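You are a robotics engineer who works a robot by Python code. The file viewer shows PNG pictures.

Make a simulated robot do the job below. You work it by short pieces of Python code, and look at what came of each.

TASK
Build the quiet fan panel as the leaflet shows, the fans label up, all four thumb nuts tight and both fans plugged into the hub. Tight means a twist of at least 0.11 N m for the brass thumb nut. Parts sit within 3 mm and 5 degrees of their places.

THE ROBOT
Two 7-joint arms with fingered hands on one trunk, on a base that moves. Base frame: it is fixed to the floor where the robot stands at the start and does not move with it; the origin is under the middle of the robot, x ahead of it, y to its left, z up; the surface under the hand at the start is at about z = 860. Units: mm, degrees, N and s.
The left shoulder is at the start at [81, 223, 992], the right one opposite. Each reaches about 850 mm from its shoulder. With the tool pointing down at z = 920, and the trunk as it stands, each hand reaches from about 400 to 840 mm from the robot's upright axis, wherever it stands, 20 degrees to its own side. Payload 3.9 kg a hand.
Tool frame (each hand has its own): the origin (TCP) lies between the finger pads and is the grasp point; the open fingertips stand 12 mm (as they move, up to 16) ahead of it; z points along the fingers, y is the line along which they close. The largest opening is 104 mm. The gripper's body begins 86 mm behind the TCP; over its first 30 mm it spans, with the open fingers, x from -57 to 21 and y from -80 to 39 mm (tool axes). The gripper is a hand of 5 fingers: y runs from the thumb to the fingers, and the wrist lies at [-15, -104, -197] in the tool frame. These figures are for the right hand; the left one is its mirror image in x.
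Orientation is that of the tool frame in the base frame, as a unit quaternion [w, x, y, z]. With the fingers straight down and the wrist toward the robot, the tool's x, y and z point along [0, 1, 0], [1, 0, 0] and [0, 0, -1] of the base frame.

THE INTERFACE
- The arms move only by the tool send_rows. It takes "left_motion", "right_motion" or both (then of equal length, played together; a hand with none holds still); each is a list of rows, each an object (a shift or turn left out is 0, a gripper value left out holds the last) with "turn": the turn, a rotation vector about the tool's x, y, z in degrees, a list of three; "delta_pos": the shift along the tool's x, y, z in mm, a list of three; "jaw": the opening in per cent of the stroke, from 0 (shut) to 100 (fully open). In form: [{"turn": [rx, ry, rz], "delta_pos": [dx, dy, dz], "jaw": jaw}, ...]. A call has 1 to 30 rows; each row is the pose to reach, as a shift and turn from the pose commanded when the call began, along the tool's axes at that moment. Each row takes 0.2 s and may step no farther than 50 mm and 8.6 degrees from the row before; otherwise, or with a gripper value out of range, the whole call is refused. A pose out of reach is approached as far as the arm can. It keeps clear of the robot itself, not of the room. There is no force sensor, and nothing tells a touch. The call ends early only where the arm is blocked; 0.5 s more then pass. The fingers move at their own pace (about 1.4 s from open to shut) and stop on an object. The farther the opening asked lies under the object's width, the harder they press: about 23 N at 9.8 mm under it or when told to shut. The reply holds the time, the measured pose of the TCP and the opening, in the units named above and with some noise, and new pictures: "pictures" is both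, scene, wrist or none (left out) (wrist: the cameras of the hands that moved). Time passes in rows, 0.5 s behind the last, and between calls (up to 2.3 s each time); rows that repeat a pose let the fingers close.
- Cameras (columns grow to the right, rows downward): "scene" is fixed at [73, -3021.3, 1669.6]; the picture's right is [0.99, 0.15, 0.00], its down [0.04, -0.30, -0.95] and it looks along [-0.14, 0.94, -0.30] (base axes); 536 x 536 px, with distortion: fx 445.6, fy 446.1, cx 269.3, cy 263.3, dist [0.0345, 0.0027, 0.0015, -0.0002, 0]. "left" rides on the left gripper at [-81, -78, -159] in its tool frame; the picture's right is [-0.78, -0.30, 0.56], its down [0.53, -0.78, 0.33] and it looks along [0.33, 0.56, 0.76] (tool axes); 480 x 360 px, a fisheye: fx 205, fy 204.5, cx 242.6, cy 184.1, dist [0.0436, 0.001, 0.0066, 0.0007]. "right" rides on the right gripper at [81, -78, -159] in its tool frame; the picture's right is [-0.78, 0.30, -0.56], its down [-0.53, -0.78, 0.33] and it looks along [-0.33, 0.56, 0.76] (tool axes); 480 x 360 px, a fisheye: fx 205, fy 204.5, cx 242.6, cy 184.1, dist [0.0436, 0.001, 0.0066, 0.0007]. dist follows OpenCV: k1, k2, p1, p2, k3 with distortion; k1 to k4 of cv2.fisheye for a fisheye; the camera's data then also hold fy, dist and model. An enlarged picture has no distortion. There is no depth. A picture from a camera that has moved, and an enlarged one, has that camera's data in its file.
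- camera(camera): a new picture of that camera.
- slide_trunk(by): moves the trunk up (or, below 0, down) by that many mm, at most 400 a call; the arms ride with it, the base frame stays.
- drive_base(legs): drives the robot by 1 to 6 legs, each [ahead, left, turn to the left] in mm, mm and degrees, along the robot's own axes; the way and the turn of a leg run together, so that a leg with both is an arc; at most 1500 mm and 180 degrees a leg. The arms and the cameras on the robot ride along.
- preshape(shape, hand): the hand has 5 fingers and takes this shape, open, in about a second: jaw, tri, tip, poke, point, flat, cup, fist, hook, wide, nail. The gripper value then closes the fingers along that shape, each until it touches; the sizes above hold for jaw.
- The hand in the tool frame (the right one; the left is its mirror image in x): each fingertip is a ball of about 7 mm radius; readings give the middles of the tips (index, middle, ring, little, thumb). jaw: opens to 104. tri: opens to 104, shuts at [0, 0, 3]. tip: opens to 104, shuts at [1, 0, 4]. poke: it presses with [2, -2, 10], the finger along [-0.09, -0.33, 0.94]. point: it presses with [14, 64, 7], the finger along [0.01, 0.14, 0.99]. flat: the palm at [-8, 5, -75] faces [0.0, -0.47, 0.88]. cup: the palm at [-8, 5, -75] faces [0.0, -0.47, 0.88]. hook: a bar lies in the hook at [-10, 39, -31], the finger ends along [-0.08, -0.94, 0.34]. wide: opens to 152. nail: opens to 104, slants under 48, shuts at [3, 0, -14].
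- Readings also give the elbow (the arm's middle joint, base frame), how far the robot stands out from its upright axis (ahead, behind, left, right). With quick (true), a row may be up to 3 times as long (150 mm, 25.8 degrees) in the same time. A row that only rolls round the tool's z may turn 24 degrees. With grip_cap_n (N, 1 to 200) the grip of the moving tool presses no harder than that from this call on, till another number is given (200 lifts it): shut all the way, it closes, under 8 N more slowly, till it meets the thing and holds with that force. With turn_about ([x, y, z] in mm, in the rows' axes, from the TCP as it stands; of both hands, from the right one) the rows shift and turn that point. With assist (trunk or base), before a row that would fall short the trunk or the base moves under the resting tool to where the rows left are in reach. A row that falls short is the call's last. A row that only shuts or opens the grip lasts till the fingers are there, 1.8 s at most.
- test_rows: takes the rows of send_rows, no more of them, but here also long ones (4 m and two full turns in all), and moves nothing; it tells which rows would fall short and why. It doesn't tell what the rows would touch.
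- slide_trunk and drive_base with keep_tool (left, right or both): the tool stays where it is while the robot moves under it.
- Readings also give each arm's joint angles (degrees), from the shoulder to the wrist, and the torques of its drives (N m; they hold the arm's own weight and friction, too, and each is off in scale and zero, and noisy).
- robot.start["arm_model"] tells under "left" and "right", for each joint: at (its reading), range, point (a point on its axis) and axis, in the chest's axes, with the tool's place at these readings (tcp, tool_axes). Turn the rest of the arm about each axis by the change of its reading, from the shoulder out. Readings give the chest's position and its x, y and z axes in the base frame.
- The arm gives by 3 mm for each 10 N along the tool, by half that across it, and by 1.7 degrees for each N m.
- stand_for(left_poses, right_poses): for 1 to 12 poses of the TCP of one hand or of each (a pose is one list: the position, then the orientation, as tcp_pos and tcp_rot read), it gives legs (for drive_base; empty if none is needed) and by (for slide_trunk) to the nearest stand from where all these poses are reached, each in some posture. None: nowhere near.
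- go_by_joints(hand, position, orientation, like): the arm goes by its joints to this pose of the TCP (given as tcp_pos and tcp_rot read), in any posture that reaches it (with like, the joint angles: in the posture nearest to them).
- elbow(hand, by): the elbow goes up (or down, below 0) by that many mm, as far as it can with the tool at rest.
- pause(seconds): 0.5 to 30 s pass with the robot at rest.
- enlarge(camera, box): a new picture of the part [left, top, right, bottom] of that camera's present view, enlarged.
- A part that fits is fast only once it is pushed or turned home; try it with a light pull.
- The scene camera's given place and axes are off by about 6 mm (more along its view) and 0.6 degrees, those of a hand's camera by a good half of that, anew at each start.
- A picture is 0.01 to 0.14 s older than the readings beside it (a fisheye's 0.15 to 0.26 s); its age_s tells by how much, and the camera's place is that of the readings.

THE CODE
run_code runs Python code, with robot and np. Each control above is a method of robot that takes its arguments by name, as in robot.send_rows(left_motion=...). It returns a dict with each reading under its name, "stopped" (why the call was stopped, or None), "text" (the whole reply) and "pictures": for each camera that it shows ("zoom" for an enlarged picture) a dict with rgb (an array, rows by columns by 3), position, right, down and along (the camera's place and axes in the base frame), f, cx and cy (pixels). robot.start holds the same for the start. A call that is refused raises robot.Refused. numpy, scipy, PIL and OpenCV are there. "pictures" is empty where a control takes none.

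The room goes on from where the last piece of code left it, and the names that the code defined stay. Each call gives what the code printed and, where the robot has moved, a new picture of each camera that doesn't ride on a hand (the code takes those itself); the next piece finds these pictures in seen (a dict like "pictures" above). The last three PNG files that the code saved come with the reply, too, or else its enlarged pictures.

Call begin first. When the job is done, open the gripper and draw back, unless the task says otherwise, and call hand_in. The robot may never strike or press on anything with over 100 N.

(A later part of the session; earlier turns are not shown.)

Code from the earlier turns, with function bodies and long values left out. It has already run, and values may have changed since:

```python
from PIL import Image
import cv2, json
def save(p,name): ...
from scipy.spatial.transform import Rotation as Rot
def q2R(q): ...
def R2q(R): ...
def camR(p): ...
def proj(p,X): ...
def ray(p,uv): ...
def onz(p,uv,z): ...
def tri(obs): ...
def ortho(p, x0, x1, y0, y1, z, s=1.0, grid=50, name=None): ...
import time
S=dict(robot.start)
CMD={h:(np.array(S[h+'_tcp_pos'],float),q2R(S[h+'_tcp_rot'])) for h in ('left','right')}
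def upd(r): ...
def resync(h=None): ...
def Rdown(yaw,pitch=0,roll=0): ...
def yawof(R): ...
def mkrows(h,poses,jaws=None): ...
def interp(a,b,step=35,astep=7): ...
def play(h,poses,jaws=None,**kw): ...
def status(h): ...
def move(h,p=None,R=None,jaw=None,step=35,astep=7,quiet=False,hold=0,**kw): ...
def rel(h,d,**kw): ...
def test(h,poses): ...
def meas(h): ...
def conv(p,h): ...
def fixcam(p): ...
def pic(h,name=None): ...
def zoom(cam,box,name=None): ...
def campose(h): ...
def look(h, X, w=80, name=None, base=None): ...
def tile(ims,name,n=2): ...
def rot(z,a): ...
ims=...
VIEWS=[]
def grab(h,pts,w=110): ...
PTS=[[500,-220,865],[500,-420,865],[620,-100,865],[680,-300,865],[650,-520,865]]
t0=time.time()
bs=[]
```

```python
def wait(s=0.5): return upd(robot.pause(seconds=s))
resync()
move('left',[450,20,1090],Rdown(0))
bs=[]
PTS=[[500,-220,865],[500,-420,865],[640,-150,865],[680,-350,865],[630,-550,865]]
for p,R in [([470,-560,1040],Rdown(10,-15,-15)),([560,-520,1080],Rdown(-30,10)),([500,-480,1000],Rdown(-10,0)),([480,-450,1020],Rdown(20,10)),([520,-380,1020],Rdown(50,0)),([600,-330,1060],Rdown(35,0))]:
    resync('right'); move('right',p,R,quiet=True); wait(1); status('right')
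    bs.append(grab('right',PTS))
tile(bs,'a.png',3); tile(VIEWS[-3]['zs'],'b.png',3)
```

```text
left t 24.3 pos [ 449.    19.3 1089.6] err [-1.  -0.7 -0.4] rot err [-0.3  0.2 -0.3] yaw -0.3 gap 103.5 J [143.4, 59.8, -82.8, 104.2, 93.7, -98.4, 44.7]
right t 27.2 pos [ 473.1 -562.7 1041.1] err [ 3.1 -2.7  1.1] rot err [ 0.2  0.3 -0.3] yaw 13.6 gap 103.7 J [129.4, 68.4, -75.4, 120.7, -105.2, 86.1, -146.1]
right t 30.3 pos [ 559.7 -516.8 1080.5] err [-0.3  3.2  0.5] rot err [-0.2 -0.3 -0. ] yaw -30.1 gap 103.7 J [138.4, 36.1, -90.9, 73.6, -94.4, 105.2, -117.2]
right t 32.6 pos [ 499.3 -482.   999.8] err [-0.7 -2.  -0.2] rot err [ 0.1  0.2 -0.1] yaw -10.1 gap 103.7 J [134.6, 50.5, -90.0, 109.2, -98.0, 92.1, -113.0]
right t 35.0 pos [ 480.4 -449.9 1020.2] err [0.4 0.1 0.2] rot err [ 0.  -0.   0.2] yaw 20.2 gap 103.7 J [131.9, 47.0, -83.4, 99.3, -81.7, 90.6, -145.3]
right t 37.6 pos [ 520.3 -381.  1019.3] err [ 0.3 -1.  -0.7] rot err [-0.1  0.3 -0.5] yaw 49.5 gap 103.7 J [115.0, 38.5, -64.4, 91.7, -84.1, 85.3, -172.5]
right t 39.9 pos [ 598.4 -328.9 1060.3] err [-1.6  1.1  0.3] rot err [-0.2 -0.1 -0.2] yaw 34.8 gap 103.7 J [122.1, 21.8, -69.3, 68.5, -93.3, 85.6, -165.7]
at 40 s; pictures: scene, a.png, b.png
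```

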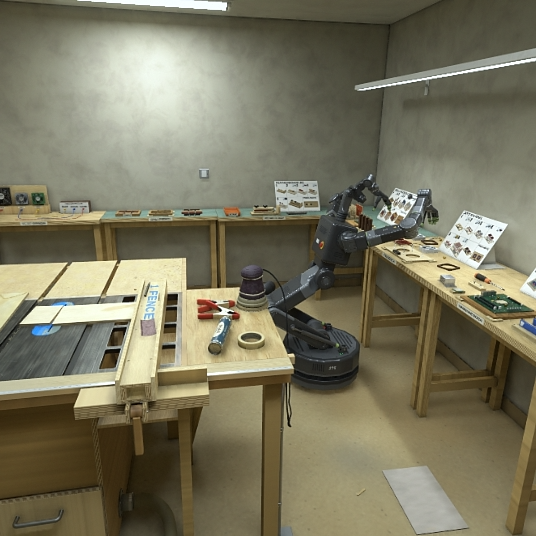

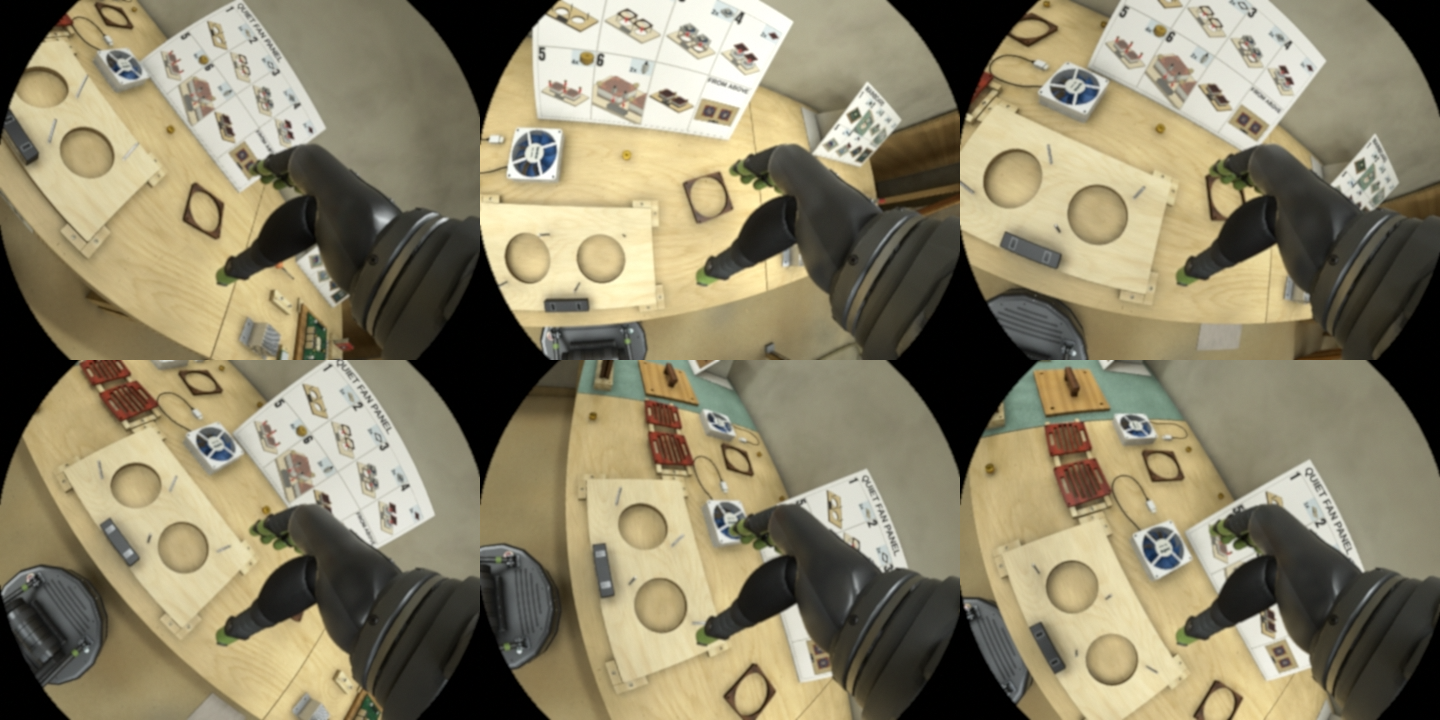

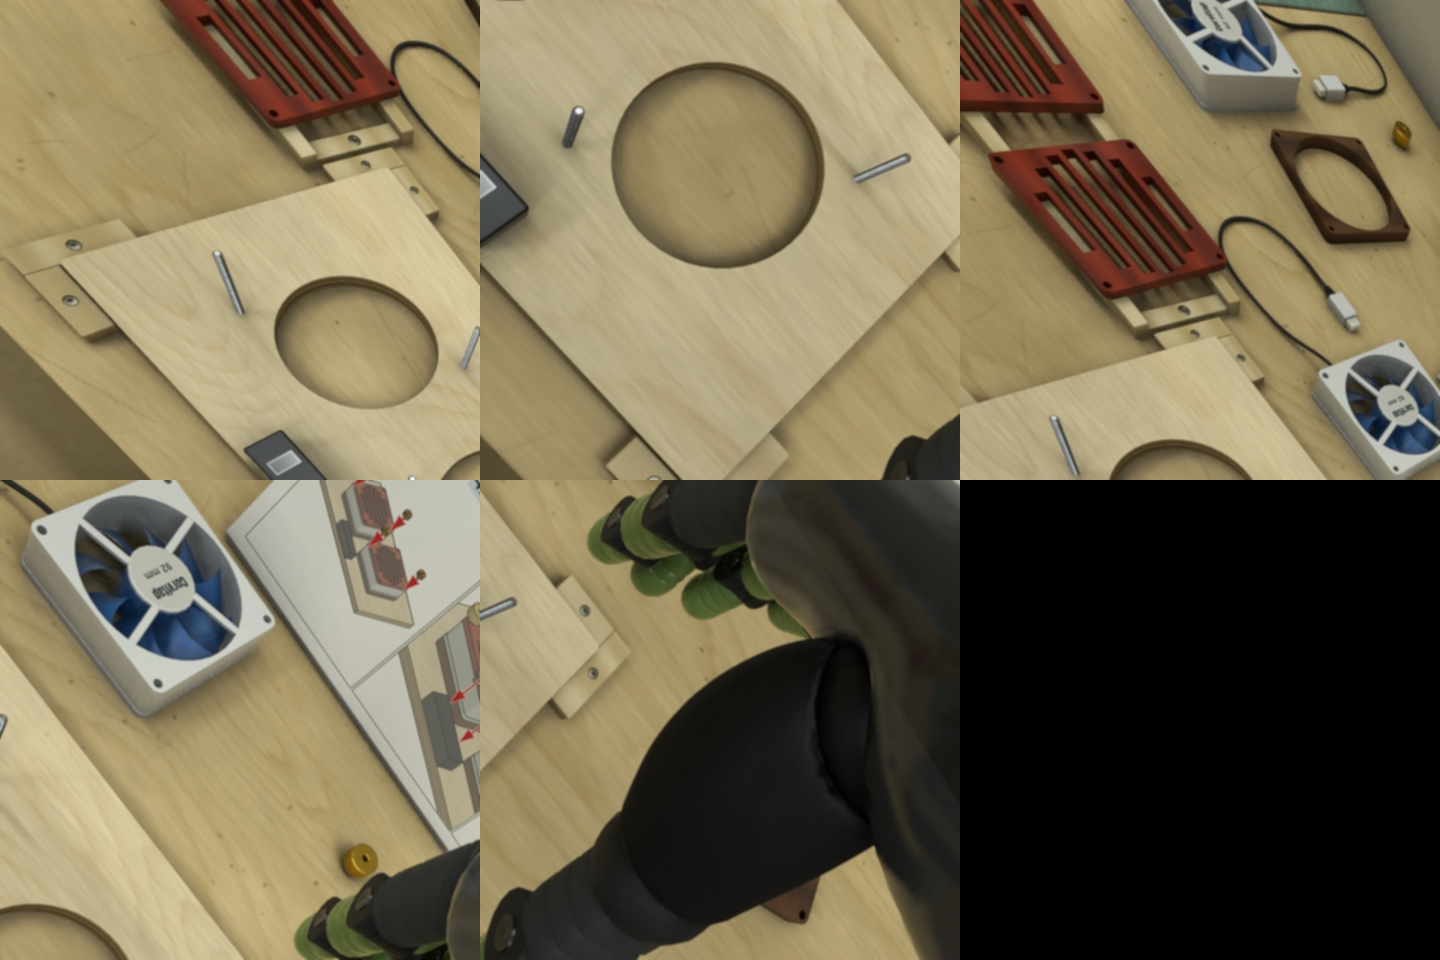

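```python
v=VIEWS[2]
for z in [v['base']]+v['zs']: print(np.round(z['rawpos'],2),np.round(z['rawR'][:,2],4),z['f'],z['cx'],z['cy'])
for v in VIEWS:
    p,R=v['tcp']; b=v['base']
    print(v['h'],np.round(R.T@(b['rawpos']-p),1),np.round(Rot.from_matrix(R.T@b['rawR']).as_rotvec(degrees=True),2))
sift=cv2.SIFT_create(contrastThreshold=0.012,edgeThreshold=8)
X0,X1,Y0,Y1,SC,ZP=380,800,-680,60,2.0,865
def feats(v):
    H=int((X1-X0)*SC); W=int((Y1-Y0)*SC)
    xs=X1-(np.arange(H)+.5)/SC; ys=Y1-(np.arange(W)+.5)/SC
    X=np.stack(np.broadcast_arrays(xs[:,None],ys[None,:],np.array(float(ZP))),-1)
    out=[]
    for z in v['zs']:
        uv=proj(z,X).astype(np.float32)
        g=cv2.cvtColor(z['rgb'].astype(np.uint8),cv2.COLOR_RGB2GRAY)
        im=cv2.remap(g,uv[...,0],uv[...,1],cv2.INTER_CUBIC,borderMode=cv2.BORDER_REPLICATE)
        m=((uv[...,0]>8)&(uv[...,0]<471)&(uv[...,1]>8)&(uv[...,1]<471)).astype(np.uint8)*255
        kp=sift.detect(cv2.GaussianBlur(im,(0,0),0.8),m)
        seen_=set(); k2=[]
        for k in kp:
            key=(round(k.pt[0],1),round(k.pt[1],1))
            if key in seen_ or k.size>14: continue
            seen_.add(key); k.angle=0; k2.append(k)
        if not k2: continue
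        k2,de=sift.compute(cv2.GaussianBlur(im,(0,0),0.8),k2)
        for k,d in zip(k2,de):
            P=np.array([X1-(k.pt[1]-0.25+.5)/SC,Y1-(k.pt[0]-0.25+.5)/SC,ZP])
            dirc=(P-z['position'])@camR(z); dirc/=np.linalg.norm(dirc)
            out.append((P[:2],dirc,d))
    return [np.array(a) for a in zip(*out)]
FE=[feats(v) for v in VIEWS]; print([len(f[0]) for f in FE])
```

```text
[ 402.82 -241.08 1191.5 ] [ 0.5061  0.1679 -0.846 ] 205.0 242.6 184.1
[ 402.82 -241.08 1191.5 ] [ 0.5061  0.1679 -0.846 ] 792.3 6.4 176.8
[ 402.82 -241.08 1191.5 ] [ 0.5061  0.1679 -0.846 ] 488.9 -166.8 514.6
[ 402.82 -241.08 1191.5 ] [ 0.5061  0.1679 -0.846 ] 818.9 372.8 135.9
[ 402.82 -241.08 1191.5 ] [ 0.5061  0.1679 -0.846 ] 753.1 193.6 535.4
[ 402.82 -241.08 1191.5 ] [ 0.5061  0.1679 -0.846 ] 462.0 -30.3 654.9
left [ -81.3  -78.1 -158.3] [ -38.44  -38.42 -143.53]
left [ -80.1  -78.6 -157.9] [ -38.53  -38.27 -143.69]
left [ -81.   -79.  -156.8] [ -38.51  -38.48 -143.5 ]
left [ -80.9  -77.9 -158.3] [ -38.65  -38.52 -143.55]
left [ -80.6  -80.  -157.5] [ -38.57  -38.69 -143.55]
left [ -82.1  -80.  -159.4] [ -38.44  -38.37 -143.68]
right [  80.1  -77.4 -158.2] [-38.5   38.42 143.61]
right [  80.9  -78.4 -158.3] [-38.71  38.56 143.56]
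right [  82.   -76.3 -160.3] [-38.7   38.35 143.47]
right [  80.4  -76.2 -159.8] [-38.63  38.49 143.57]
right [  81.1  -78.1 -160. ] [-38.7   38.35 143.64]
right [  80.4  -78.5 -159.5] [-38.55  38.26 143.58]
[1137, 1085, 1228, 876, 675, 1581, 751, 518, 795, 927, 837, 802]
at 40 s; pictures: none, as the robot has not moved
```

```python
from scipy.optimize import least_squares
from scipy.sparse import lil_matrix
from scipy.spatial import cKDTree
def match(a,b):
    D=np.linalg.norm(a[2][:,None,:].astype(np.float32)[:,:,:0],axis=2) if False else np.sqrt(np.maximum((a[2]**2).sum(1)[:,None]+(b[2]**2).sum(1)[None]-2*a[2]@b[2].T,0))
    G=np.linalg.norm(a[0][:,None]-b[0][None],axis=2)
    D=np.where(G<28,D,1e4); out=[]
    for i in range(len(D)):
        j=D[i].argmin()
        if D[i,j]>260: continue
        far=np.linalg.norm(b[0]-b[0][j],axis=1)>2
        if D[i,j]<0.72*D[i][far].min(): out.append((i,j))
    return out
def getpairs(FE):
    pairs=[]
    for i in range(len(FE)):
        for j in range(i+1,len(FE)):
            for a,b in match(FE[i],FE[j]): pairs.append((i,j,*FE[i][1][a],*FE[j][1][b]))
    return np.array(pairs)
PR=getpairs(FE); print(len(PR))
def campos(x,VIEWS):
    Ps=[];Rs=[]
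    for k,v in enumerate(VIEWS):
        c=x[0:6] if v['h']=='left' else x[6:12]; e=x[12+6*k:18+6*k]
        R=v['base']['rawR']; 
        Ps.append(v['base']['rawpos']+R@c[3:]+e[3:]); Rs.append(Rot.from_rotvec(e[:3]).as_matrix()@R@Rot.from_rotvec(c[:3]).as_matrix())
    return np.array(Ps),np.array(Rs)
def epi(x,PR,full=False):
    Ps,Rs=campos(x,VIEWS); i=PR[:,0].astype(int); j=PR[:,1].astype(int)
    a=np.einsum('nij,nj->ni',Rs[i],PR[:,2:5]); b=np.einsum('nij,nj->ni',Rs[j],PR[:,5:8])
    n=np.cross(a,b); nn=np.linalg.norm(n,axis=1); d=Ps[j]-Ps[i]
    e=(d*n).sum(1)/nn
    t=(np.cross(d,b)*n).sum(1)/nn**2
    X=Ps[i]+a*t[:,None]
    return (e,X) if full else e
def fit(PR,x,sp=0.3,sr=0.05,fs=0.3):
    pri=np.r_[[np.radians(.4)]*3,[3]*3,[np.radians(.4)]*3,[3]*3,([np.radians(sr)]*3+[sp]*3)*len(VIEWS)]
    def f(x):
        e=epi(x,PR)/fs
        return np.r_[np.sign(e)*np.sqrt(np.log1p(e**2))*0.5,x/pri]
    return least_squares(f,x,x_scale=pri).x
x=np.zeros(12+6*len(VIEWS))
x=fit(PR,x,fs=2); x=fit(PR,x,fs=.6); x=fit(PR,x,fs=.25)
e,X=epi(x,PR,True); print(np.percentile(abs(e),[25,50,75,90]))
np.set_printoptions(suppress=True,linewidth=150)
def show(x):
    y=x.reshape(-1,6).copy(); y[:,:3]=np.degrees(y[:,:3]); print(np.round(y,2))
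show(x)
g=abs(e)<.3
print(np.histogram(X[g,2],bins=np.arange(850,890,1)))
```

```text
16320
[0.07033814 0.18755683 0.60056565 1.93945427]
[[-0.12 -0.02 -0.16  1.7  -4.3  -1.85]
 [ 0.19 -0.51  0.22 -3.86  3.9  -4.85]
 [-0.05 -0.02  0.03  0.42  0.88 -0.28]
 [-0.05  0.01 -0.09  0.42 -0.67 -0.26]
 [ 0.   -0.04  0.07  0.12  0.36  1.04]
 [-0.05  0.11  0.01 -0.86 -0.94 -0.25]
 [-0.03 -0.05  0.07  0.11 -0.04  0.41]
 [ 0.17  0.01 -0.03  0.66 -0.39 -0.55]
 [ 0.04 -0.11  0.04 -0.23  0.79  0.69]
 [-0.01  0.01  0.04  0.02 -0.41  0.46]
 [ 0.06  0.05 -0.05 -0.99 -0.16 -0.47]
 [-0.06  0.08  0.04 -0.62  0.04 -0.47]
 [-0.02  0.02  0.02  0.27  0.21 -0.14]
 [ 0.03 -0.06 -0.03  0.65  0.34 -0.17]]
(array([   9,    9,    7,   15,   19,   33,   50,   87,  353, 2597,  417,  123,   95,   75,   88,  149,  258,  312,  222,  271,  298,  948,  283,
        101,   85,   49,  104,  135,   88,   59,   56,   85,   96,  273, 1529,  189,   74,   91,   45]), array([850, 851, 852, 853, 854, 855, 856, 857, 858, 859, 860, 861, 862, 863, 864, 865, 866, 867, 868, 869, 870, 871, 872, 873, 874, 875, 876, 877,
       878, 879, 880, 881, 882, 883, 884, 885, 886, 887, 888, 889]))
at 40 s; pictures: none, as the robot has not moved
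```

```python
XB=x.copy()
ref=None
for k in range(6):
    wait(0.5); b=pic('right'); p,R=meas('right')
    if ref is None: ref=(b['rawR'],R)
    print(np.round(b['rawpos'],1),np.round(Rot.from_matrix(b['rawR']@ref[0].T).as_rotvec(degrees=True),2),p,np.round(Rot.from_matrix(R@ref[1].T).as_rotvec(degrees=True),2),S['right_joint angles'],S['chest position'],S['robot x, y, heading'])
```

```text
[ 487.7 -307.1 1219.5] [0. 0. 0.] [ 598.4 -329.  1060.4] [0. 0. 0.] [122.1, 21.8, -69.3, 68.5, -93.3, 85.6, -165.7] [95.4, -246.1, 1005.7] [51.8, -261.0, 18.2]
[ 487.7 -307.1 1219.5] [ 0. -0.  0.] [ 598.4 -329.  1060.4] [0. 0. 0.] [122.1, 21.8, -69.3, 68.5, -93.3, 85.6, -165.7] [95.4, -246.1, 1005.7] [51.8, -261.0, 18.2]
[ 487.7 -307.1 1219.5] [-0. -0.  0.] [ 598.4 -329.  1060.4] [0. 0. 0.] [122.1, 21.8, -69.3, 68.5, -93.3, 85.6, -165.7] [95.4, -246.1, 1005.7] [51.8, -261.0, 18.2]
[ 487.7 -307.1 1219.5] [-0. -0.  0.] [ 598.4 -329.  1060.4] [0. 0. 0.] [122.1, 21.8, -69.3, 68.5, -93.3, 85.6, -165.7] [95.4, -246.1, 1005.7] [51.8, -261.0, 18.2]
[ 487.7 -307.1 1219.5] [-0. -0.  0.] [ 598.4 -329.  1060.4] [0. 0. 0.] [122.1, 21.8, -69.3, 68.5, -93.3, 85.6, -165.7] [95.4, -246.1, 1005.7] [51.8, -261.0, 18.2]
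[ 487.7 -307.1 1219.5] [-0. -0.  0.] [ 598.4 -329.  1060.4] [0. 0. 0.] [122.1, 21.8, -69.3, 68.5, -93.3, 85.6, -165.7] [95.4, -246.1, 1005.7] [51.8, -261.0, 18.2]
at 43 s; pictures: scene
```

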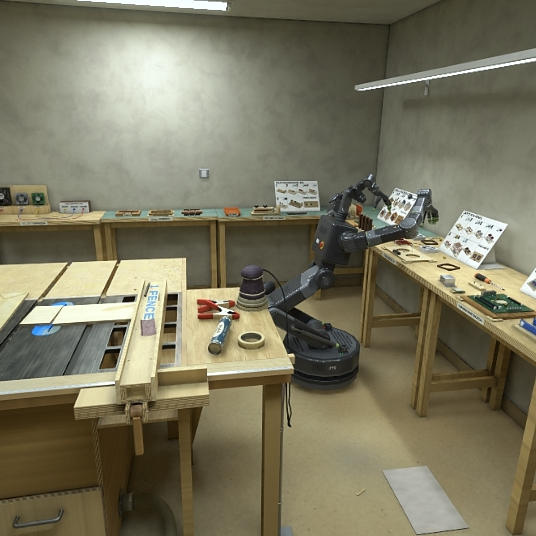

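```python
e,X=epi(XB,PR,True); G=PR[abs(e)<.5][::3]
x2=fit(G,np.r_[XB[:12],np.zeros(72)],sp=0.002,sr=0.0005,fs=1.0); print('cam fixed',np.percentile(abs(epi(x2,G)),[25,50,75,90])); show(x2[:12])
x3=fit(G,XB,sp=1,sr=0.2,fs=.2); print('free',np.percentile(abs(epi(x3,G)),[25,50,75,90])); show(x3)
Ps,Rs=campos(x3,VIEWS)
for k,v in enumerate(VIEWS):
    p,R=v['tcp']
    print(v['h'],np.round(R.T@(Ps[k]-p),1),np.round(Rot.from_matrix(R.T@Rs[k]).as_rotvec(degrees=True),2))
```

```text
cam fixed [0.32023374 0.67046273 1.35084277 2.16959766]
[[ 0.   -0.31 -0.22  4.02 -3.07 -2.15]
 [ 0.32 -0.5   0.08 -4.43  4.99 -4.01]]
free [0.04392541 0.10421119 0.21118661 0.34157067]
[[-0.14 -0.01 -0.2   1.55 -4.28 -1.47]
 [ 0.2  -0.48  0.18 -3.93  3.51 -4.47]
 [-0.06  0.01  0.04  0.65  1.13 -0.15]
 [-0.06  0.   -0.09  0.51 -0.54 -0.22]
 [-0.01 -0.03  0.08  0.25  0.27  1.18]
 [-0.02  0.12  0.04 -0.79 -1.32 -0.11]
 [-0.06 -0.04  0.07  0.19 -0.05  0.28]
 [ 0.19 -0.02 -0.01  0.65 -0.76 -0.83]
 [ 0.04 -0.12  0.03 -0.31  1.16  0.8 ]
 [ 0.05  0.    0.05 -0.16 -0.28  0.48]
 [ 0.09  0.   -0.03 -1.31 -0.06 -0.58]
 [-0.05  0.07  0.03 -0.7   0.04 -0.47]
 [-0.03  0.03  0.01  0.34  0.1  -0.17]
 [ 0.03 -0.02 -0.03  0.67  0.31 -0.2 ]]
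left [ -84.   -76.2 -159.8] [ -38.43  -38.41 -143.84]
left [ -84.   -75.8 -159.3] [ -38.48  -38.3  -143.87]
left [ -84.6  -77.  -159.7] [ -38.58  -38.44 -143.82]
left [ -86.   -76.9 -159.9] [ -38.65  -38.3  -143.85]
left [ -84.7  -77.9 -159.5] [ -38.53  -38.65 -143.89]
left [ -86.9  -77.4 -160.3] [ -38.65  -38.24 -143.78]
right [  83.7  -83.6 -159.4] [-37.8   38.74 143.75]
right [  83.3  -84.8 -158.8] [-37.9   38.7  143.68]
right [  84.4  -84.  -159.8] [-37.87  38.51 143.7 ]
right [  83.3  -83.1 -159.3] [-37.89  38.53 143.69]
right [  83.6  -84.2 -159.9] [-37.94  38.46 143.78]
right [  83.   -84.2 -159.4] [-37.83  38.45 143.75]
at 43 s; pictures: none, as the robot has not moved
```

```python
def RV(v): return Rot.from_rotvec(v).as_matrix()
def LV(R): return Rot.from_matrix(R).as_rotvec()
MT0={'left':(np.array([-85,-77,-159.7]),RV(np.radians([-38.55,-38.4,-143.84]))),'right':(np.array([83.5,-84,-159.4]),RV(np.radians([-37.87,38.56,143.72])))}
def prior_res(h,P,R,tcp,rawpos,rawR,c,m):
    mp=MT0[h][0]+m[3:]; mR=MT0[h][1]@RV(m[:3])
    Rt=R@mR.T; pt=P-Rt@mp
    r1=np.r_[LV(Rt@tcp[1].T)/np.radians(.12),(pt-tcp[0])/.4]
    r2=np.r_[LV(R@(rawR@RV(c[:3])).T)/np.radians(.07),(P-rawpos-rawR@c[3:])/.8]
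    return np.r_[r1,r2]
def f(y):
    x=y[:-12]; e=epi(x,G)/.2; Ps,Rs=campos(x,VIEWS); out=[np.sign(e)*np.sqrt(np.log1p(e**2))*0.7]
    for k,v in enumerate(VIEWS):
        i=0 if v['h']=='left' else 1
        out.append(prior_res(v['h'],Ps[k],Rs[k],v['tcp'],v['base']['rawpos'],v['base']['rawR'],x[6*i:6*i+6],y[-12:][6*i:6*i+6]))
    out.append(x[:12]/np.r_[[.007]*3,[4]*3,[.007]*3,[4]*3])
    return np.concatenate(out)
sc=np.tile(np.r_[[.001]*3,[.5]*3],len(VIEWS)+4)
y=least_squares(f,np.r_[x3,np.zeros(12)],x_scale=sc).x
XB=y[:-12]; MM={'left':y[-12:-6],'right':y[-6:]}; CAL={'left':XB[:6],'right':XB[6:12]}
show(XB[:12]); show(y[-12:]); print(np.percentile(abs(epi(XB,G)),[25,50,75,90]))
print(np.round(f(y)[len(G):-12].reshape(-1,12),1))
MT={h:(MT0[h][0]+MM[h][3:],MT0[h][1]@RV(MM[h][:3])) for h in MM}
Ps,Rs=campos(XB,VIEWS)
def setpose(p,P,R): p['position']=P.copy(); p['right'],p['down'],p['along']=R.T.copy()
for k,v in enumerate(VIEWS):
    for z in [v['base']]+v['zs']: setpose(z,Ps[k],Rs[k])
e,X=epi(XB,PR,True); g=abs(e)<.25
for a,b in((857,862),(869,874),(882,887)):
    m=g&(X[:,2]>a)&(X[:,2]<b); A=np.c_[X[m,0]-550,X[m,1]+320,np.ones(m.sum())]
    w=least_squares(lambda w:A@w-X[m,2],[0,0,(a+b)/2],loss='cauchy',f_scale=.3).x; print(m.sum(),np.round(w,4),np.median(X[m,2]))
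```

```text
[[-0.05  0.05 -0.09  0.25 -4.31 -2.97]
 [ 0.1  -0.45  0.29 -3.26  3.14 -6.41]]
[[ 0.09  0.05  0.12  0.49 -0.32 -1.92]
 [-0.11  0.06  0.11  0.33 -0.49 -2.  ]]
[0.04444923 0.10475253 0.21287233 0.34483305]
[[-0.5  0.4 -0.4  1.6 -0.5  0.2 -0.9 -0.1  0.4  0.4  1.  -0.1]
 [ 0.3  0.6 -0.   1.6  0.  -1.4 -0.9 -0.  -1.4 -0.  -0.6 -0.3]
 [ 0.2 -0.3 -0.1 -0.7  1.7  0.2  0.3 -0.3  0.9 -0.2  0.7  1.6]
 [ 0.5  0.3  0.3  0.2 -1.2  0.1 -0.4  1.4  0.3 -0.9 -1.3 -0.3]
 [ 0.3 -1.3  0.4  0.  -0.1  0.5 -0.6 -0.1  0.8  1.   0.   0.6]
 [ 0.6  0.4  0.2 -1.6 -1.6 -0.2  2.  -0.4 -0.4  1.3  0.3 -1. ]
 [ 0.5 -0.4  0.4  0.9  0.2  0.7 -0.3 -1.3  0.2 -0.4  1.   1.4]
 [-0.6 -0.5  0.2 -1.7 -0.8 -0.4  0.3  0.5  0.6 -0.  -0.9  0.8]
 [-0.1  0.2  0.2 -0.3  1.6  0.5  1.1 -0.2 -0.6 -1.9 -0.4 -0.9]
 [-0.   0.1  0.2  0.7  0.5 -1.  -0.5  0.9  0.3 -1.5  0.1 -0.7]
 [-0.5  0.1 -0.6 -1.   0.1  0.8 -0.3  0.3  0.1  0.2  0.7 -0.3]
 [-0.2  0.6 -0.   0.6 -0.7 -0.4  0.3 -0.6 -0.4  1.3  0.9 -0.2]]
3363 [  0.0004  -0.0005 860.4808] 860.5362091028653
1875 [ -0.0019  -0.0014 872.4463] 872.3323610609317
2055 [ -0.0002  -0.0006 885.5169] 885.4427175367737
at 43 s; pictures: none, as the robot has not moved
```

```python
def bestzoom(v,X):
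    best=None;bm=10
    for z in v['zs']:
        u=proj(z,X); m=min(u[0],u[1],480-u[0],480-u[1])
        if m>bm: bm=m;best=z
    return best
def crop(z,X,half=40,k=3,marks=()):
    u=proj(z,X); M=np.array([[k,0,-(u[0]-half)*k],[0,k,-(u[1]-half)*k]],float)
    im=cv2.warpAffine(z['rgb'].astype(np.uint8),M,(2*half*k,2*half*k),flags=cv2.INTER_CUBIC)
    for Q in marks:
        q=M@np.r_[proj(z,Q),1]; cv2.circle(im,(int(round(q[0]*16)),int(round(q[1]*16))),24,(255,0,0),-1,cv2.LINE_AA,4)
    return im
zs=VIEWS[2]['zs']; zr=VIEWS[9]['zs']
print(tri([(zs[0],(265.5,309.5)),(zr[0],(217,255))]))
print(tri([(zs[1],(606,198)-np.array([480,0])),(zr[1],(906-480,158))]))
print(tri([(zs[1],(647-480,392)),(zr[1],(579-480,110))]))
print(onz(zs[0],(297,316),872.4),onz(zs[3],(436,881-480),872.4),onz(zr[1],(856-480,180),872.4),onz(zr[1],(568-480,146),872.4))
```

```text
(array([ 456.2175296 , -216.67452305,  921.1165573 ]), array([0.13, 0.13]))
(array([ 539.96120634, -431.71583013,  922.51769943]), array([0.1, 0.1]))
(array([ 457.19612833, -349.34287578,  922.19513619]), array([0.39, 0.39]))
[ 455.33930134 -217.6359387   872.4       ] [ 538.9948634  -298.85429142  872.4       ] [ 539.52149611 -431.80860443  872.4       ] [ 456.6344399  -350.65979775  872.4       ]
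at 43 s; pictures: none, as the robot has not moved
```

```python
ST={'LA':np.array([456.3,-216.7,922.4]),'LB':np.array([539,-299,922.4]),'RA':np.array([457.2,-349.4,922.4]),'RB':np.array([539.9,-431.8,922.4])}
def orthopatch(z,X,half=8,s=8):
    n=int(2*half*s); t=half-(np.arange(n)+.5)/s
    P=np.stack(np.broadcast_arrays(X[0]+t[:,None],X[1]+t[None,:],np.array(float(X[2]))),-1)
    uv=proj(z,P).astype(np.float32)
    return cv2.remap(z['rgb'].astype(np.uint8),uv[...,0],uv[...,1],cv2.INTER_CUBIC)
def cross(im,r=None,col=(255,0,0)):
    im=im.copy(); n=im.shape[0]; c=int((n-1)/2*16)
    cv2.circle(im,(c,c),16,col,-1,cv2.LINE_AA,4)
    if r: cv2.circle(im,(c,c),int(r*16),col,1,cv2.LINE_AA,4)
    return im
ims=[]
for k,X in ST.items():
    for v in VIEWS:
        z=bestzoom(v,X)
        ims.append(cross(orthopatch(z,X,6,10),20) if z else np.zeros((120,120,3)))
tile(ims,'a.png',12)
```

```text
at 43 s; pictures: a.png
```

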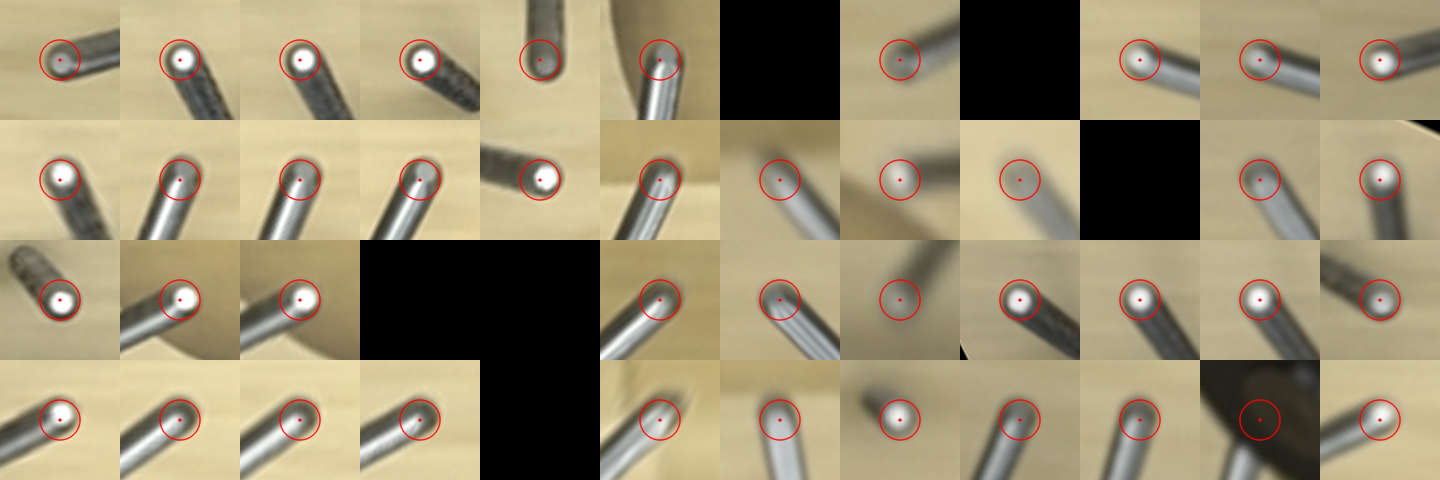

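```python
ST={'LA':np.array([456.25,-216.95,922.4]),'LB':np.array([539.3,-299.3,922.4]),'RA':np.array([457.1,-349.7,922.4]),'RB':np.array([540.1,-431.95,922.4])}
ZT,ZPAN=860.5,872.4
CL=(ST['LA']+ST['LB'])/2; CR=(ST['RA']+ST['RB'])/2; PYAW=0.3
def fuse(h,tcp,rawpos,rawR):
    c=CAL[h]; Ra=rawR@RV(c[:3]); Pa=rawpos+rawR@c[3:]
    Rb=tcp[1]@MT[h][1]; Pb=tcp[0]+tcp[1]@MT[h][0]
    def f(e): return prior_res(h,Pa+e[3:],RV(e[:3])@Ra,tcp,rawpos,rawR,c,MM[h])
    e=least_squares(f,np.zeros(6),x_scale=[.001]*3+[.5]*3).x
    return Pa+e[3:],RV(e[:3])@Ra
def fixcam(p):
    if p['hand'] in CAL: setpose(p,*fuse(p['hand'],p['tcp'],p['rawpos'],p['rawR']))
    return p
def tcp_from_cam(p):
    h=p['hand']; Rt=camR(p)@MT[h][1].T; return p['position']-Rt@MT[h][0],Rt
# map of bench and panel features
MAP_X=[];MAP_D=[]
for i in range(len(FE)):
    pts={}
    for j in range(len(FE)):
        if i==j: continue
        for a,b in match(FE[i],FE[j]):
            e,X=epi(XB,np.array([[i,j,*FE[i][1][a],*FE[j][1][b]]]),True) if False else (None,None)
            da=Rs[i]@FE[i][1][a]; db=Rs[j]@FE[j][1][b]
            for zz in (ZT,ZPAN):
                A=Ps[i]+da*(zz-Ps[i][2])/da[2]; B=Ps[j]+db*(zz-Ps[j][2])/db[2]
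                if np.linalg.norm(A-B)<0.6: pts.setdefault((a,zz),[A]).append(B)
    for (a,zz),l_ in pts.items():
        X=np.mean(l_,0); inpan=(405<X[0]<592 and -490<X[1]<-160)
        inhole=min(np.linalg.norm((X-CL)[:2]),np.linalg.norm((X-CR)[:2]))<42
        if (zz==ZPAN)==(inpan and not inhole): MAP_X.append(X); MAP_D.append(FE[i][2][a])
MAP_X=np.array(MAP_X); MAP_D=np.array(MAP_D); print(len(MAP_X))
def localize(zs,extra=(),verbose=True):
    z0=zs[0]; h=z0['hand']; F=feats({'zs':zs})
    P0,R0_=z0['position'],camR(z0)
    d=MAP_X-P0; M2=(P0+d*((ZP-P0[2])/d[:,2])[:,None])[:,:2]
    D=np.sqrt(np.maximum((F[2]**2).sum(1)[:,None]+(MAP_D**2).sum(1)[None]-2*F[2]@MAP_D.T,0))
    D=np.where(np.linalg.norm(F[0][:,None]-M2[None],axis=2)<3.5,D,1e4)
    j=D.argmin(1); ok=D.min(1)<200; dirs=F[1][ok]; Xs=MAP_X[j[ok]]
    def err(e):
        dd=dirs@(RV(e[:3])@R0_).T; P=P0+e[3:]
        return (P+dd*((Xs[:,2]-P[2])/dd[:,2])[:,None]-Xs)[:,:2]
    e=np.zeros(6)
    for fs in (1.0,.25):
        def f(e):
            r=err(e)/fs; n=np.linalg.norm(r,axis=1)+1e-9
            return np.r_[(r*(np.sqrt(np.log1p(n**2))/n)[:,None]).ravel()*0.7,prior_res(h,P0+e[3:],RV(e[:3])@R0_,z0['tcp'],z0['rawpos'],z0['rawR'],CAL[h],MM[h])]
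        e=least_squares(f,e,x_scale=[.001]*3+[.5]*3).x
    n=np.linalg.norm(err(e),axis=1)
    for z in list(zs)+list(extra): setpose(z,P0+e[3:],RV(e[:3])@R0_)
    pt,Rt=tcp_from_cam(z0)
    if verbose: print('loc',h,'inl',(n<.5).sum(),'of',len(n),'shift',np.round(e[3:],1),'tcp-reading',np.round(pt-z0['tcp'][0],1),np.round(np.degrees(LV(Rt@z0['tcp'][1].T)),2))
    return (n<.5).sum()
def goto(h,p=None,R=None,n=1,**kw):
    resync(h)
    p=CMD[h][0] if p is None else np.array(p,float); R=CMD[h][1] if R is None else R
    q=kw.pop('quiet',False)
    r=move(h,p,R,quiet=True,**kw)
    for i in range(n):
        if r['stopped']: break
        pm,Rm=meas(h)
        if np.linalg.norm(pm-p)<0.7 and np.degrees(np.linalg.norm(LV(Rm@R.T)))<.35: break
        resync(h); r=move(h,p,R,quiet=True,hold=1)
    if not q: status(h)
    return r
goto('right',[600,-640,960],Rdown(10))
b=pic('right','r.png'); z1=look('right',[620,-600,865],110,base=b); z2=look('right',[540,-450,865],120,base=b)
localize([z1,z2],[b]); tile([z1,z2],'a.png')
ortho(z1,540,700,-690,-530,869,5,10,'b.png')
```

```text
4049
right t 46.3 pos [ 601.  -638.3  958.4] err [ 1.   1.7 -1.6] rot err [0.  0.3 0.2] yaw 10.2 gap 103.7 J [109.9, 57.5, -68.5, 79.2, -98.7, 80.3, -169.5]
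loc right inl 37 of 53 shift [-0.3 -0.6  0. ] tcp-reading [-0.6 -0.7  0. ] [ 0.13  0.01 -0.01]
at 46 s; pictures: scene, r.png, a.png, b.png
```

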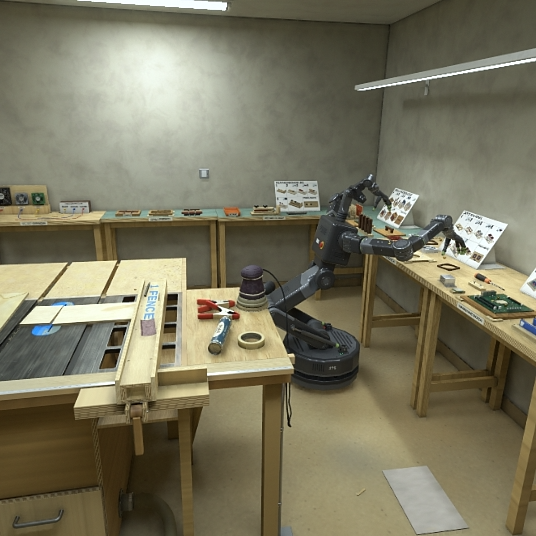

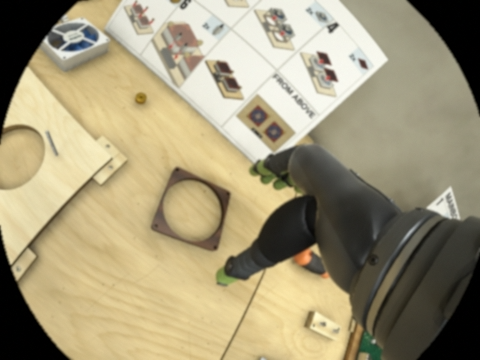

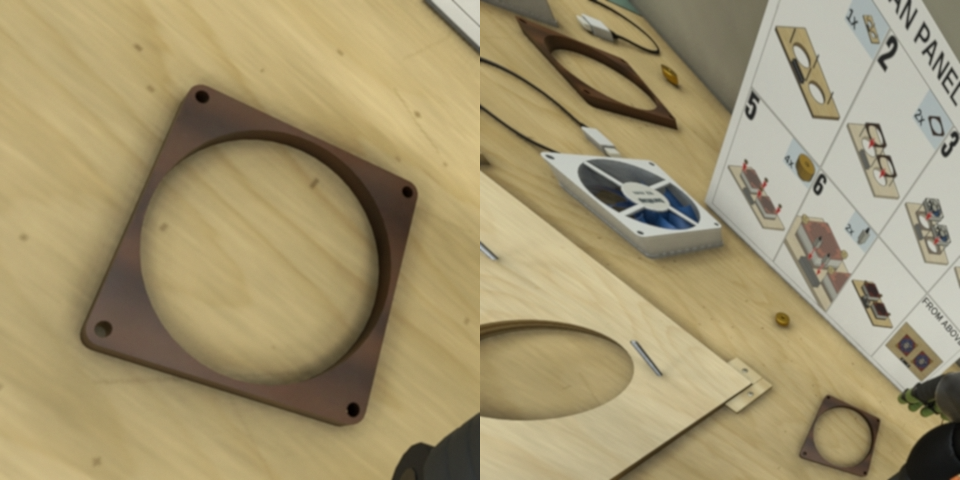

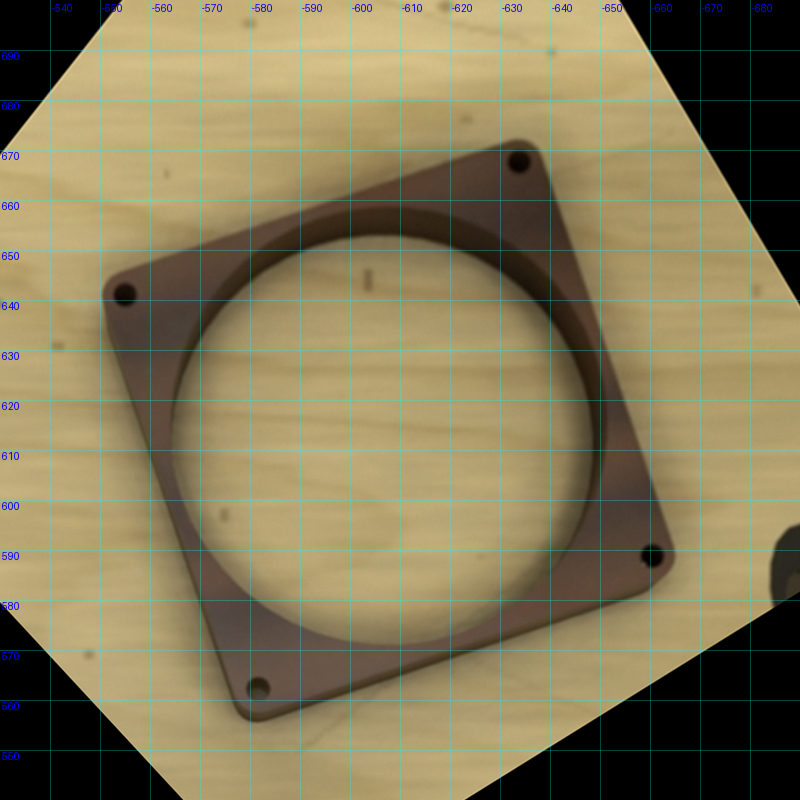

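```python
from scipy.ndimage import map_coordinates, gaussian_filter
def findcircle(z,X,r=2.4,search=3,sign=1,s=10):
    half=r+search+1; im=orthopatch(z,X,half,s).astype(float).mean(2); n=im.shape[0]
    g=gaussian_filter(np.log(im+15),1.5); gy,gx=np.gradient(g)
    a=np.linspace(0,2*np.pi,48,endpoint=False); c0=(n-1)/2
    o=np.arange(-search*s,search*s+1,1.0); U,V=np.meshgrid(c0+o,c0+o)
    yy=V[...,None]+r*s*np.sin(a); xx=U[...,None]+r*s*np.cos(a)
    rad=sign*(map_coordinates(gx,[yy,xx],order=1)*np.cos(a)+map_coordinates(gy,[yy,xx],order=1)*np.sin(a))
    sc=(np.sign(rad)*np.sqrt(abs(rad))).mean(-1); i,j=np.unravel_index(gaussian_filter(sc,1).argmax(),sc.shape)
    return np.array([X[0]-o[i]/s,X[1]-o[j]/s,X[2]]),sc[i,j]
HP=np.array([[41.25,41.25,0],[41.25,-41.25,0],[-41.25,-41.25,0],[-41.25,41.25,0]])
def Rz(a): return Rot.from_euler('z',a,degrees=True).as_matrix()
def holes(c,R): return np.asarray(c)+HP@R.T
def inview(z,X,m=12):
    u=proj(z,X); return m<u[0]<480-m and m<u[1]<480-m
def fitsq(zs,c,yaw,search=3,r=2.4,tilt=False,fixz=False,skip=(),name=None,R0=None,minsc=.09):
    c=np.array(c,float); R=Rz(yaw) if R0 is None else R0
    for it in range(2):
        obs=[];ims=[]
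        for n,z in enumerate(zs):
            for k,X in enumerate(holes(c,R)):
                if (n,k) in skip or not inview(z,X): ims.append(np.zeros((120,120,3))); continue
                Y,sc=findcircle(z,X,r,search if it==0 else min(search,1.5))
                ims.append(cross(orthopatch(z,Y,6,10),r*10,(255,0,0) if sc>minsc else (0,0,255)))
                if sc>minsc: obs.append((z,k,ray(z,proj(z,Y))))
        def un(w): return c+w[:3]*[1,1,0 if fixz else 1],RV(np.radians([w[4]*tilt,w[5]*tilt,w[3]]))@R
        def f(w):
            H=holes(*un(w)); return np.r_[np.concatenate([np.cross(H[k]-z['position'],d) for z,k,d in obs]),w*[.001,.001,.01,.001,.02,.02]]
        w=least_squares(f,np.zeros(6),loss='soft_l1',f_scale=.3).x
        res=np.linalg.norm(f(w)[:-6].reshape(-1,3),axis=1); c,R=un(w)
    yaw=np.degrees(np.arctan2(R[1,0],R[0,0]))
    print('c',np.round(c,2),'yaw %.2f'%yaw,'normal',np.round(np.degrees(R[:2,2]),2),'res',np.round(res,2))
    if name: tile(ims,name,4)
    return c,yaw,R
g=np.array([615,-607.7,871])
zz=[z1]+[z for z in (bestzoom(v,g) for v in (VIEWS[0],VIEWS[1],VIEWS[2],VIEWS[7])) if z is not None]
c,yw,_=fitsq([z1],g,18.6)
c,yw,_=fitsq(zz,c,yw,name='a.png')
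r=upd(robot.preshape(shape='tri',hand='right')); print(r['right_fingertips'],r['right_finger_gap'])
pic('right','r.png'); zoom('scene',[420,210,490,280],'b.png')
```

```text
c [ 613.93 -607.46  871.28] yaw 18.68 normal [0. 0.] res [0.05 0.03 0.1  0.1 ]
c [ 614.19 -607.47  870.57] yaw 18.66 normal [0. 0.] res [0.16 0.23 0.29 0.12 0.2  0.08 0.11 0.13 0.13 0.02 0.15 0.11 0.2  0.07 0.11 0.12 0.1  0.18 0.25 0.12]
[[8.6, 58.7, 3.6], [-8.5, 58.3, 4.3], [-24.7, -6.7, -51.6], [-37.9, -9.3, -57.2], [0.3, -59.3, 2.1]] 101.8
at 47 s; pictures: scene, a.png, r.png, b.png
```

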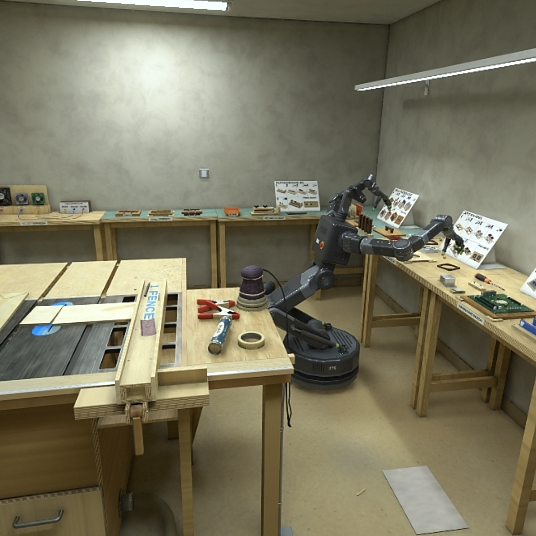

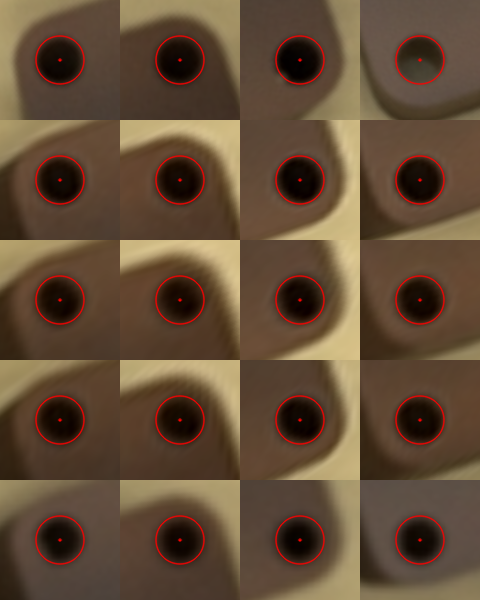

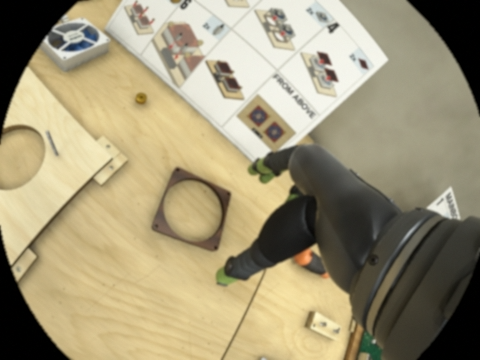

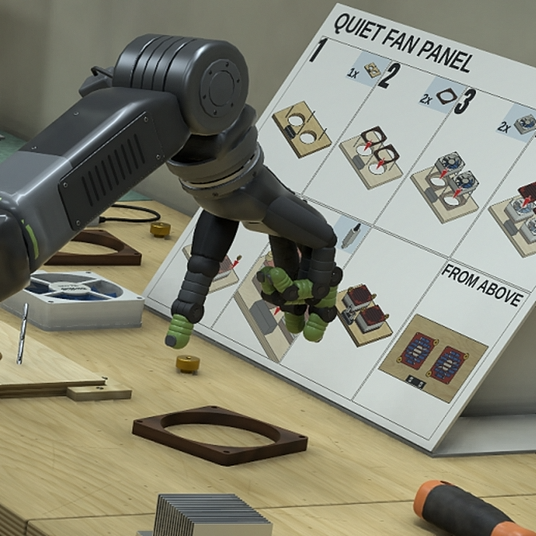

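```python
def tips(h):
    p,R=meas(h); return np.round(p+np.array(S[h+'_fingertips'])@R.T,1)
def scene(X,w=60,name=None):
    b=pic('scene'); u,v=proj(b,X); return zoom('scene',[u-w/2,v-w/2,u+w/2,v+w/2],name)
G1=np.array([614.1,-607.5,870.5]); Rg=Rdown(18.66,-0.9)
goto('right',[614.5,-607.4,905],Rg)
goto('right',[614.5,-607.4,885],Rg,step=10)
print(tips('right'))
z1=look('right',G1,130); z2=scene(G1,45); tile([z1,z2],'a.png')
```

```text
right t 49.0 pos [ 611.9 -609.6  913.3] err [-2.6 -2.2  8.3] rot err [ 0.1  0.2 -2.1] yaw 16.6 gap 101.8 J [116.0, 58.4, -86.7, 81.6, -90.5, 66.6, -172.2]
right t 50.1 pos [ 611.6 -610.4  902.3] err [-2.9 -3.  17.3] rot err [-0.  -0.2 -1.6] yaw 17.1 gap 101.8 J [114.8, 59.0, -86.8, 82.5, -91.0, 65.0, -172.4]
[[ 665.2 -584.9  899.8]
 [ 669.9 -601.4  899.1]
 [ 611.3 -637.   957.2]
 [ 613.7 -647.2  964.2]
 [ 553.8 -628.1  899.9]]
at 50 s; pictures: scene, a.png
```

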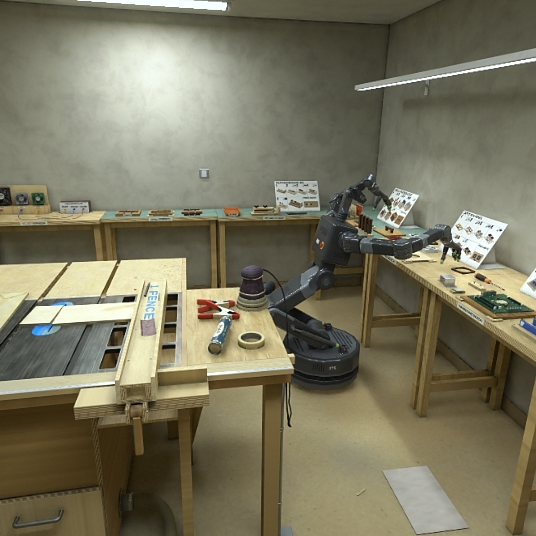

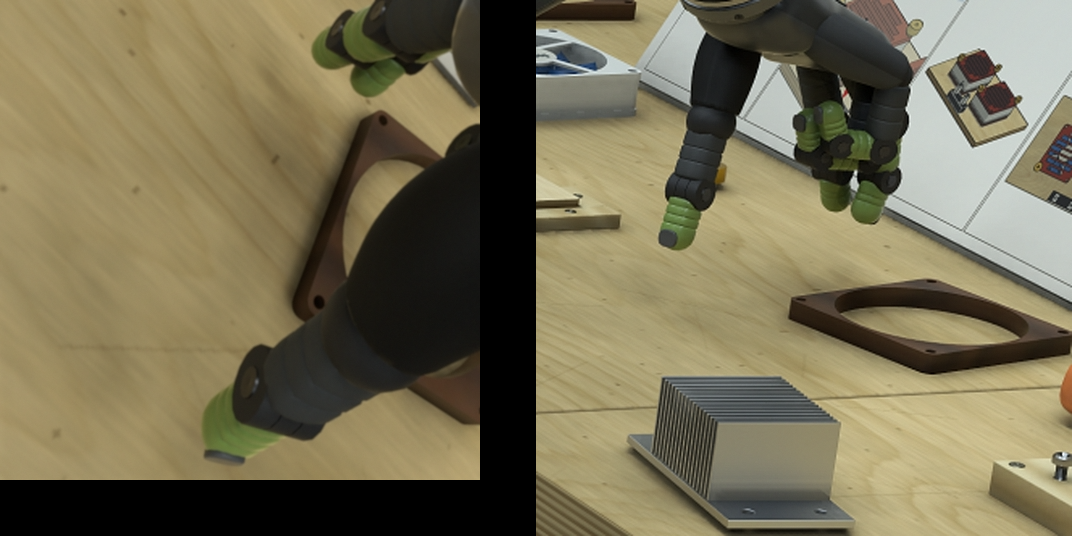

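```python
LOG=[]
def upd(r):
    LOG.append(r['text'])
    for k,v in r.items():
        if k not in('pictures','text'): S[k]=v
    known=('time_s','left_','right_','trunk travel','robot x','stands out','chest ')
    ex=[t for t in r['text'].split('\n') if t.strip() and not t.startswith(known)]
    if ex: print('MSG:',' | '.join(ex))
    S['msg']=ex
    return r
print(S['stopped'])
r=wait(0.5); print(r['text'])
goto('right',[600,-690,970],Rdown(-15))
b=pic('right','r.png'); z1=look('right',[660,-660,865],130,base=b); z2=look('right',[600,-540,865],120,base=b)
localize([z1,z2],[b]); 
ortho(z1,570,770,-760,-560,870.5,4,10,'b.png')
```

```text
None
time_s: 50.6
left_tcp_pos: [420.0, 156.3, 1089.6]
left_tcp_rot: [0.001, 0.59, 0.807, -0.001]
left_finger_gap: 103.5
left_shape: jaw
left_fingertips: [[-6.0, 57.1, 3.0], [11.4, 59.1, 4.3], [28.0, 60.2, 0.4], [43.1, 57.1, -19.1], [-0.2, -59.3, 2.2]]
left_joint angles: [144.1, 59.7, -83.2, 104.2, 93.9, -98.4, 44.8]
left_joint torques: [9.66, -6.21, 4.87, -2.09, -0.43, 0.49, 0.14]
left_elbow: [109.6, 279.1, 1115.1]
right_tcp_pos: [770.3, -391.7, 902.7]
right_tcp_rot: [0.004, 0.461, 0.887, 0.008]
right_finger_gap: 101.8
right_shape: tri
right_fingertips: [[8.6, 58.7, 3.6], [-8.5, 58.3, 4.3], [-25.4, -7.1, -55.0], [-35.9, -7.6, -62.0], [0.1, -60.5, 1.3]]
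right_joint angles: [114.8, 59.0, -86.8, 82.5, -90.9, 65.0, -172.5]
right_joint torques: [13.37, -2.89, 4.31, 0.67, 0.01, -0.64, -0.14]
right_elbow: [456.9, -647.3, 1030.9]
trunk travel left (down, up): [-130.0, 262.0]
robot x, y, heading: [51.8, -261.0, 18.2]
stands out: [718.0, 438.0, 566.0, 558.0]
chest position: [95.8, -247.2, 1005.0]
chest axes: [[0.922, 0.2988, -0.2463], [-0.3083, 0.9513, 0.0002], [0.2344, 0.0758, 0.9692]]
MSG: right joints allow a turn about the tool's z of: [110.0, -20.0]
MSG: right joints allow a turn about the tool's z of: [100.0, -20.0]
right t 52.8 pos [ 600.6 -690.4  970.3] err [ 0.6 -0.4  0.3] rot err [-0.2  0.3 -0.2] yaw -15.2 gap 101.8 J [123.4, 59.2, -88.5, 78.9, -104.7, 79.6, -145.8]
loc right inl 20 of 21 shift [-0.4  0.9 -0.1] tcp-reading [-0.6  1.4 -0.3] [ 0.04 -0.07  0.06]
at 53 s; pictures: scene, r.png, b.png
```

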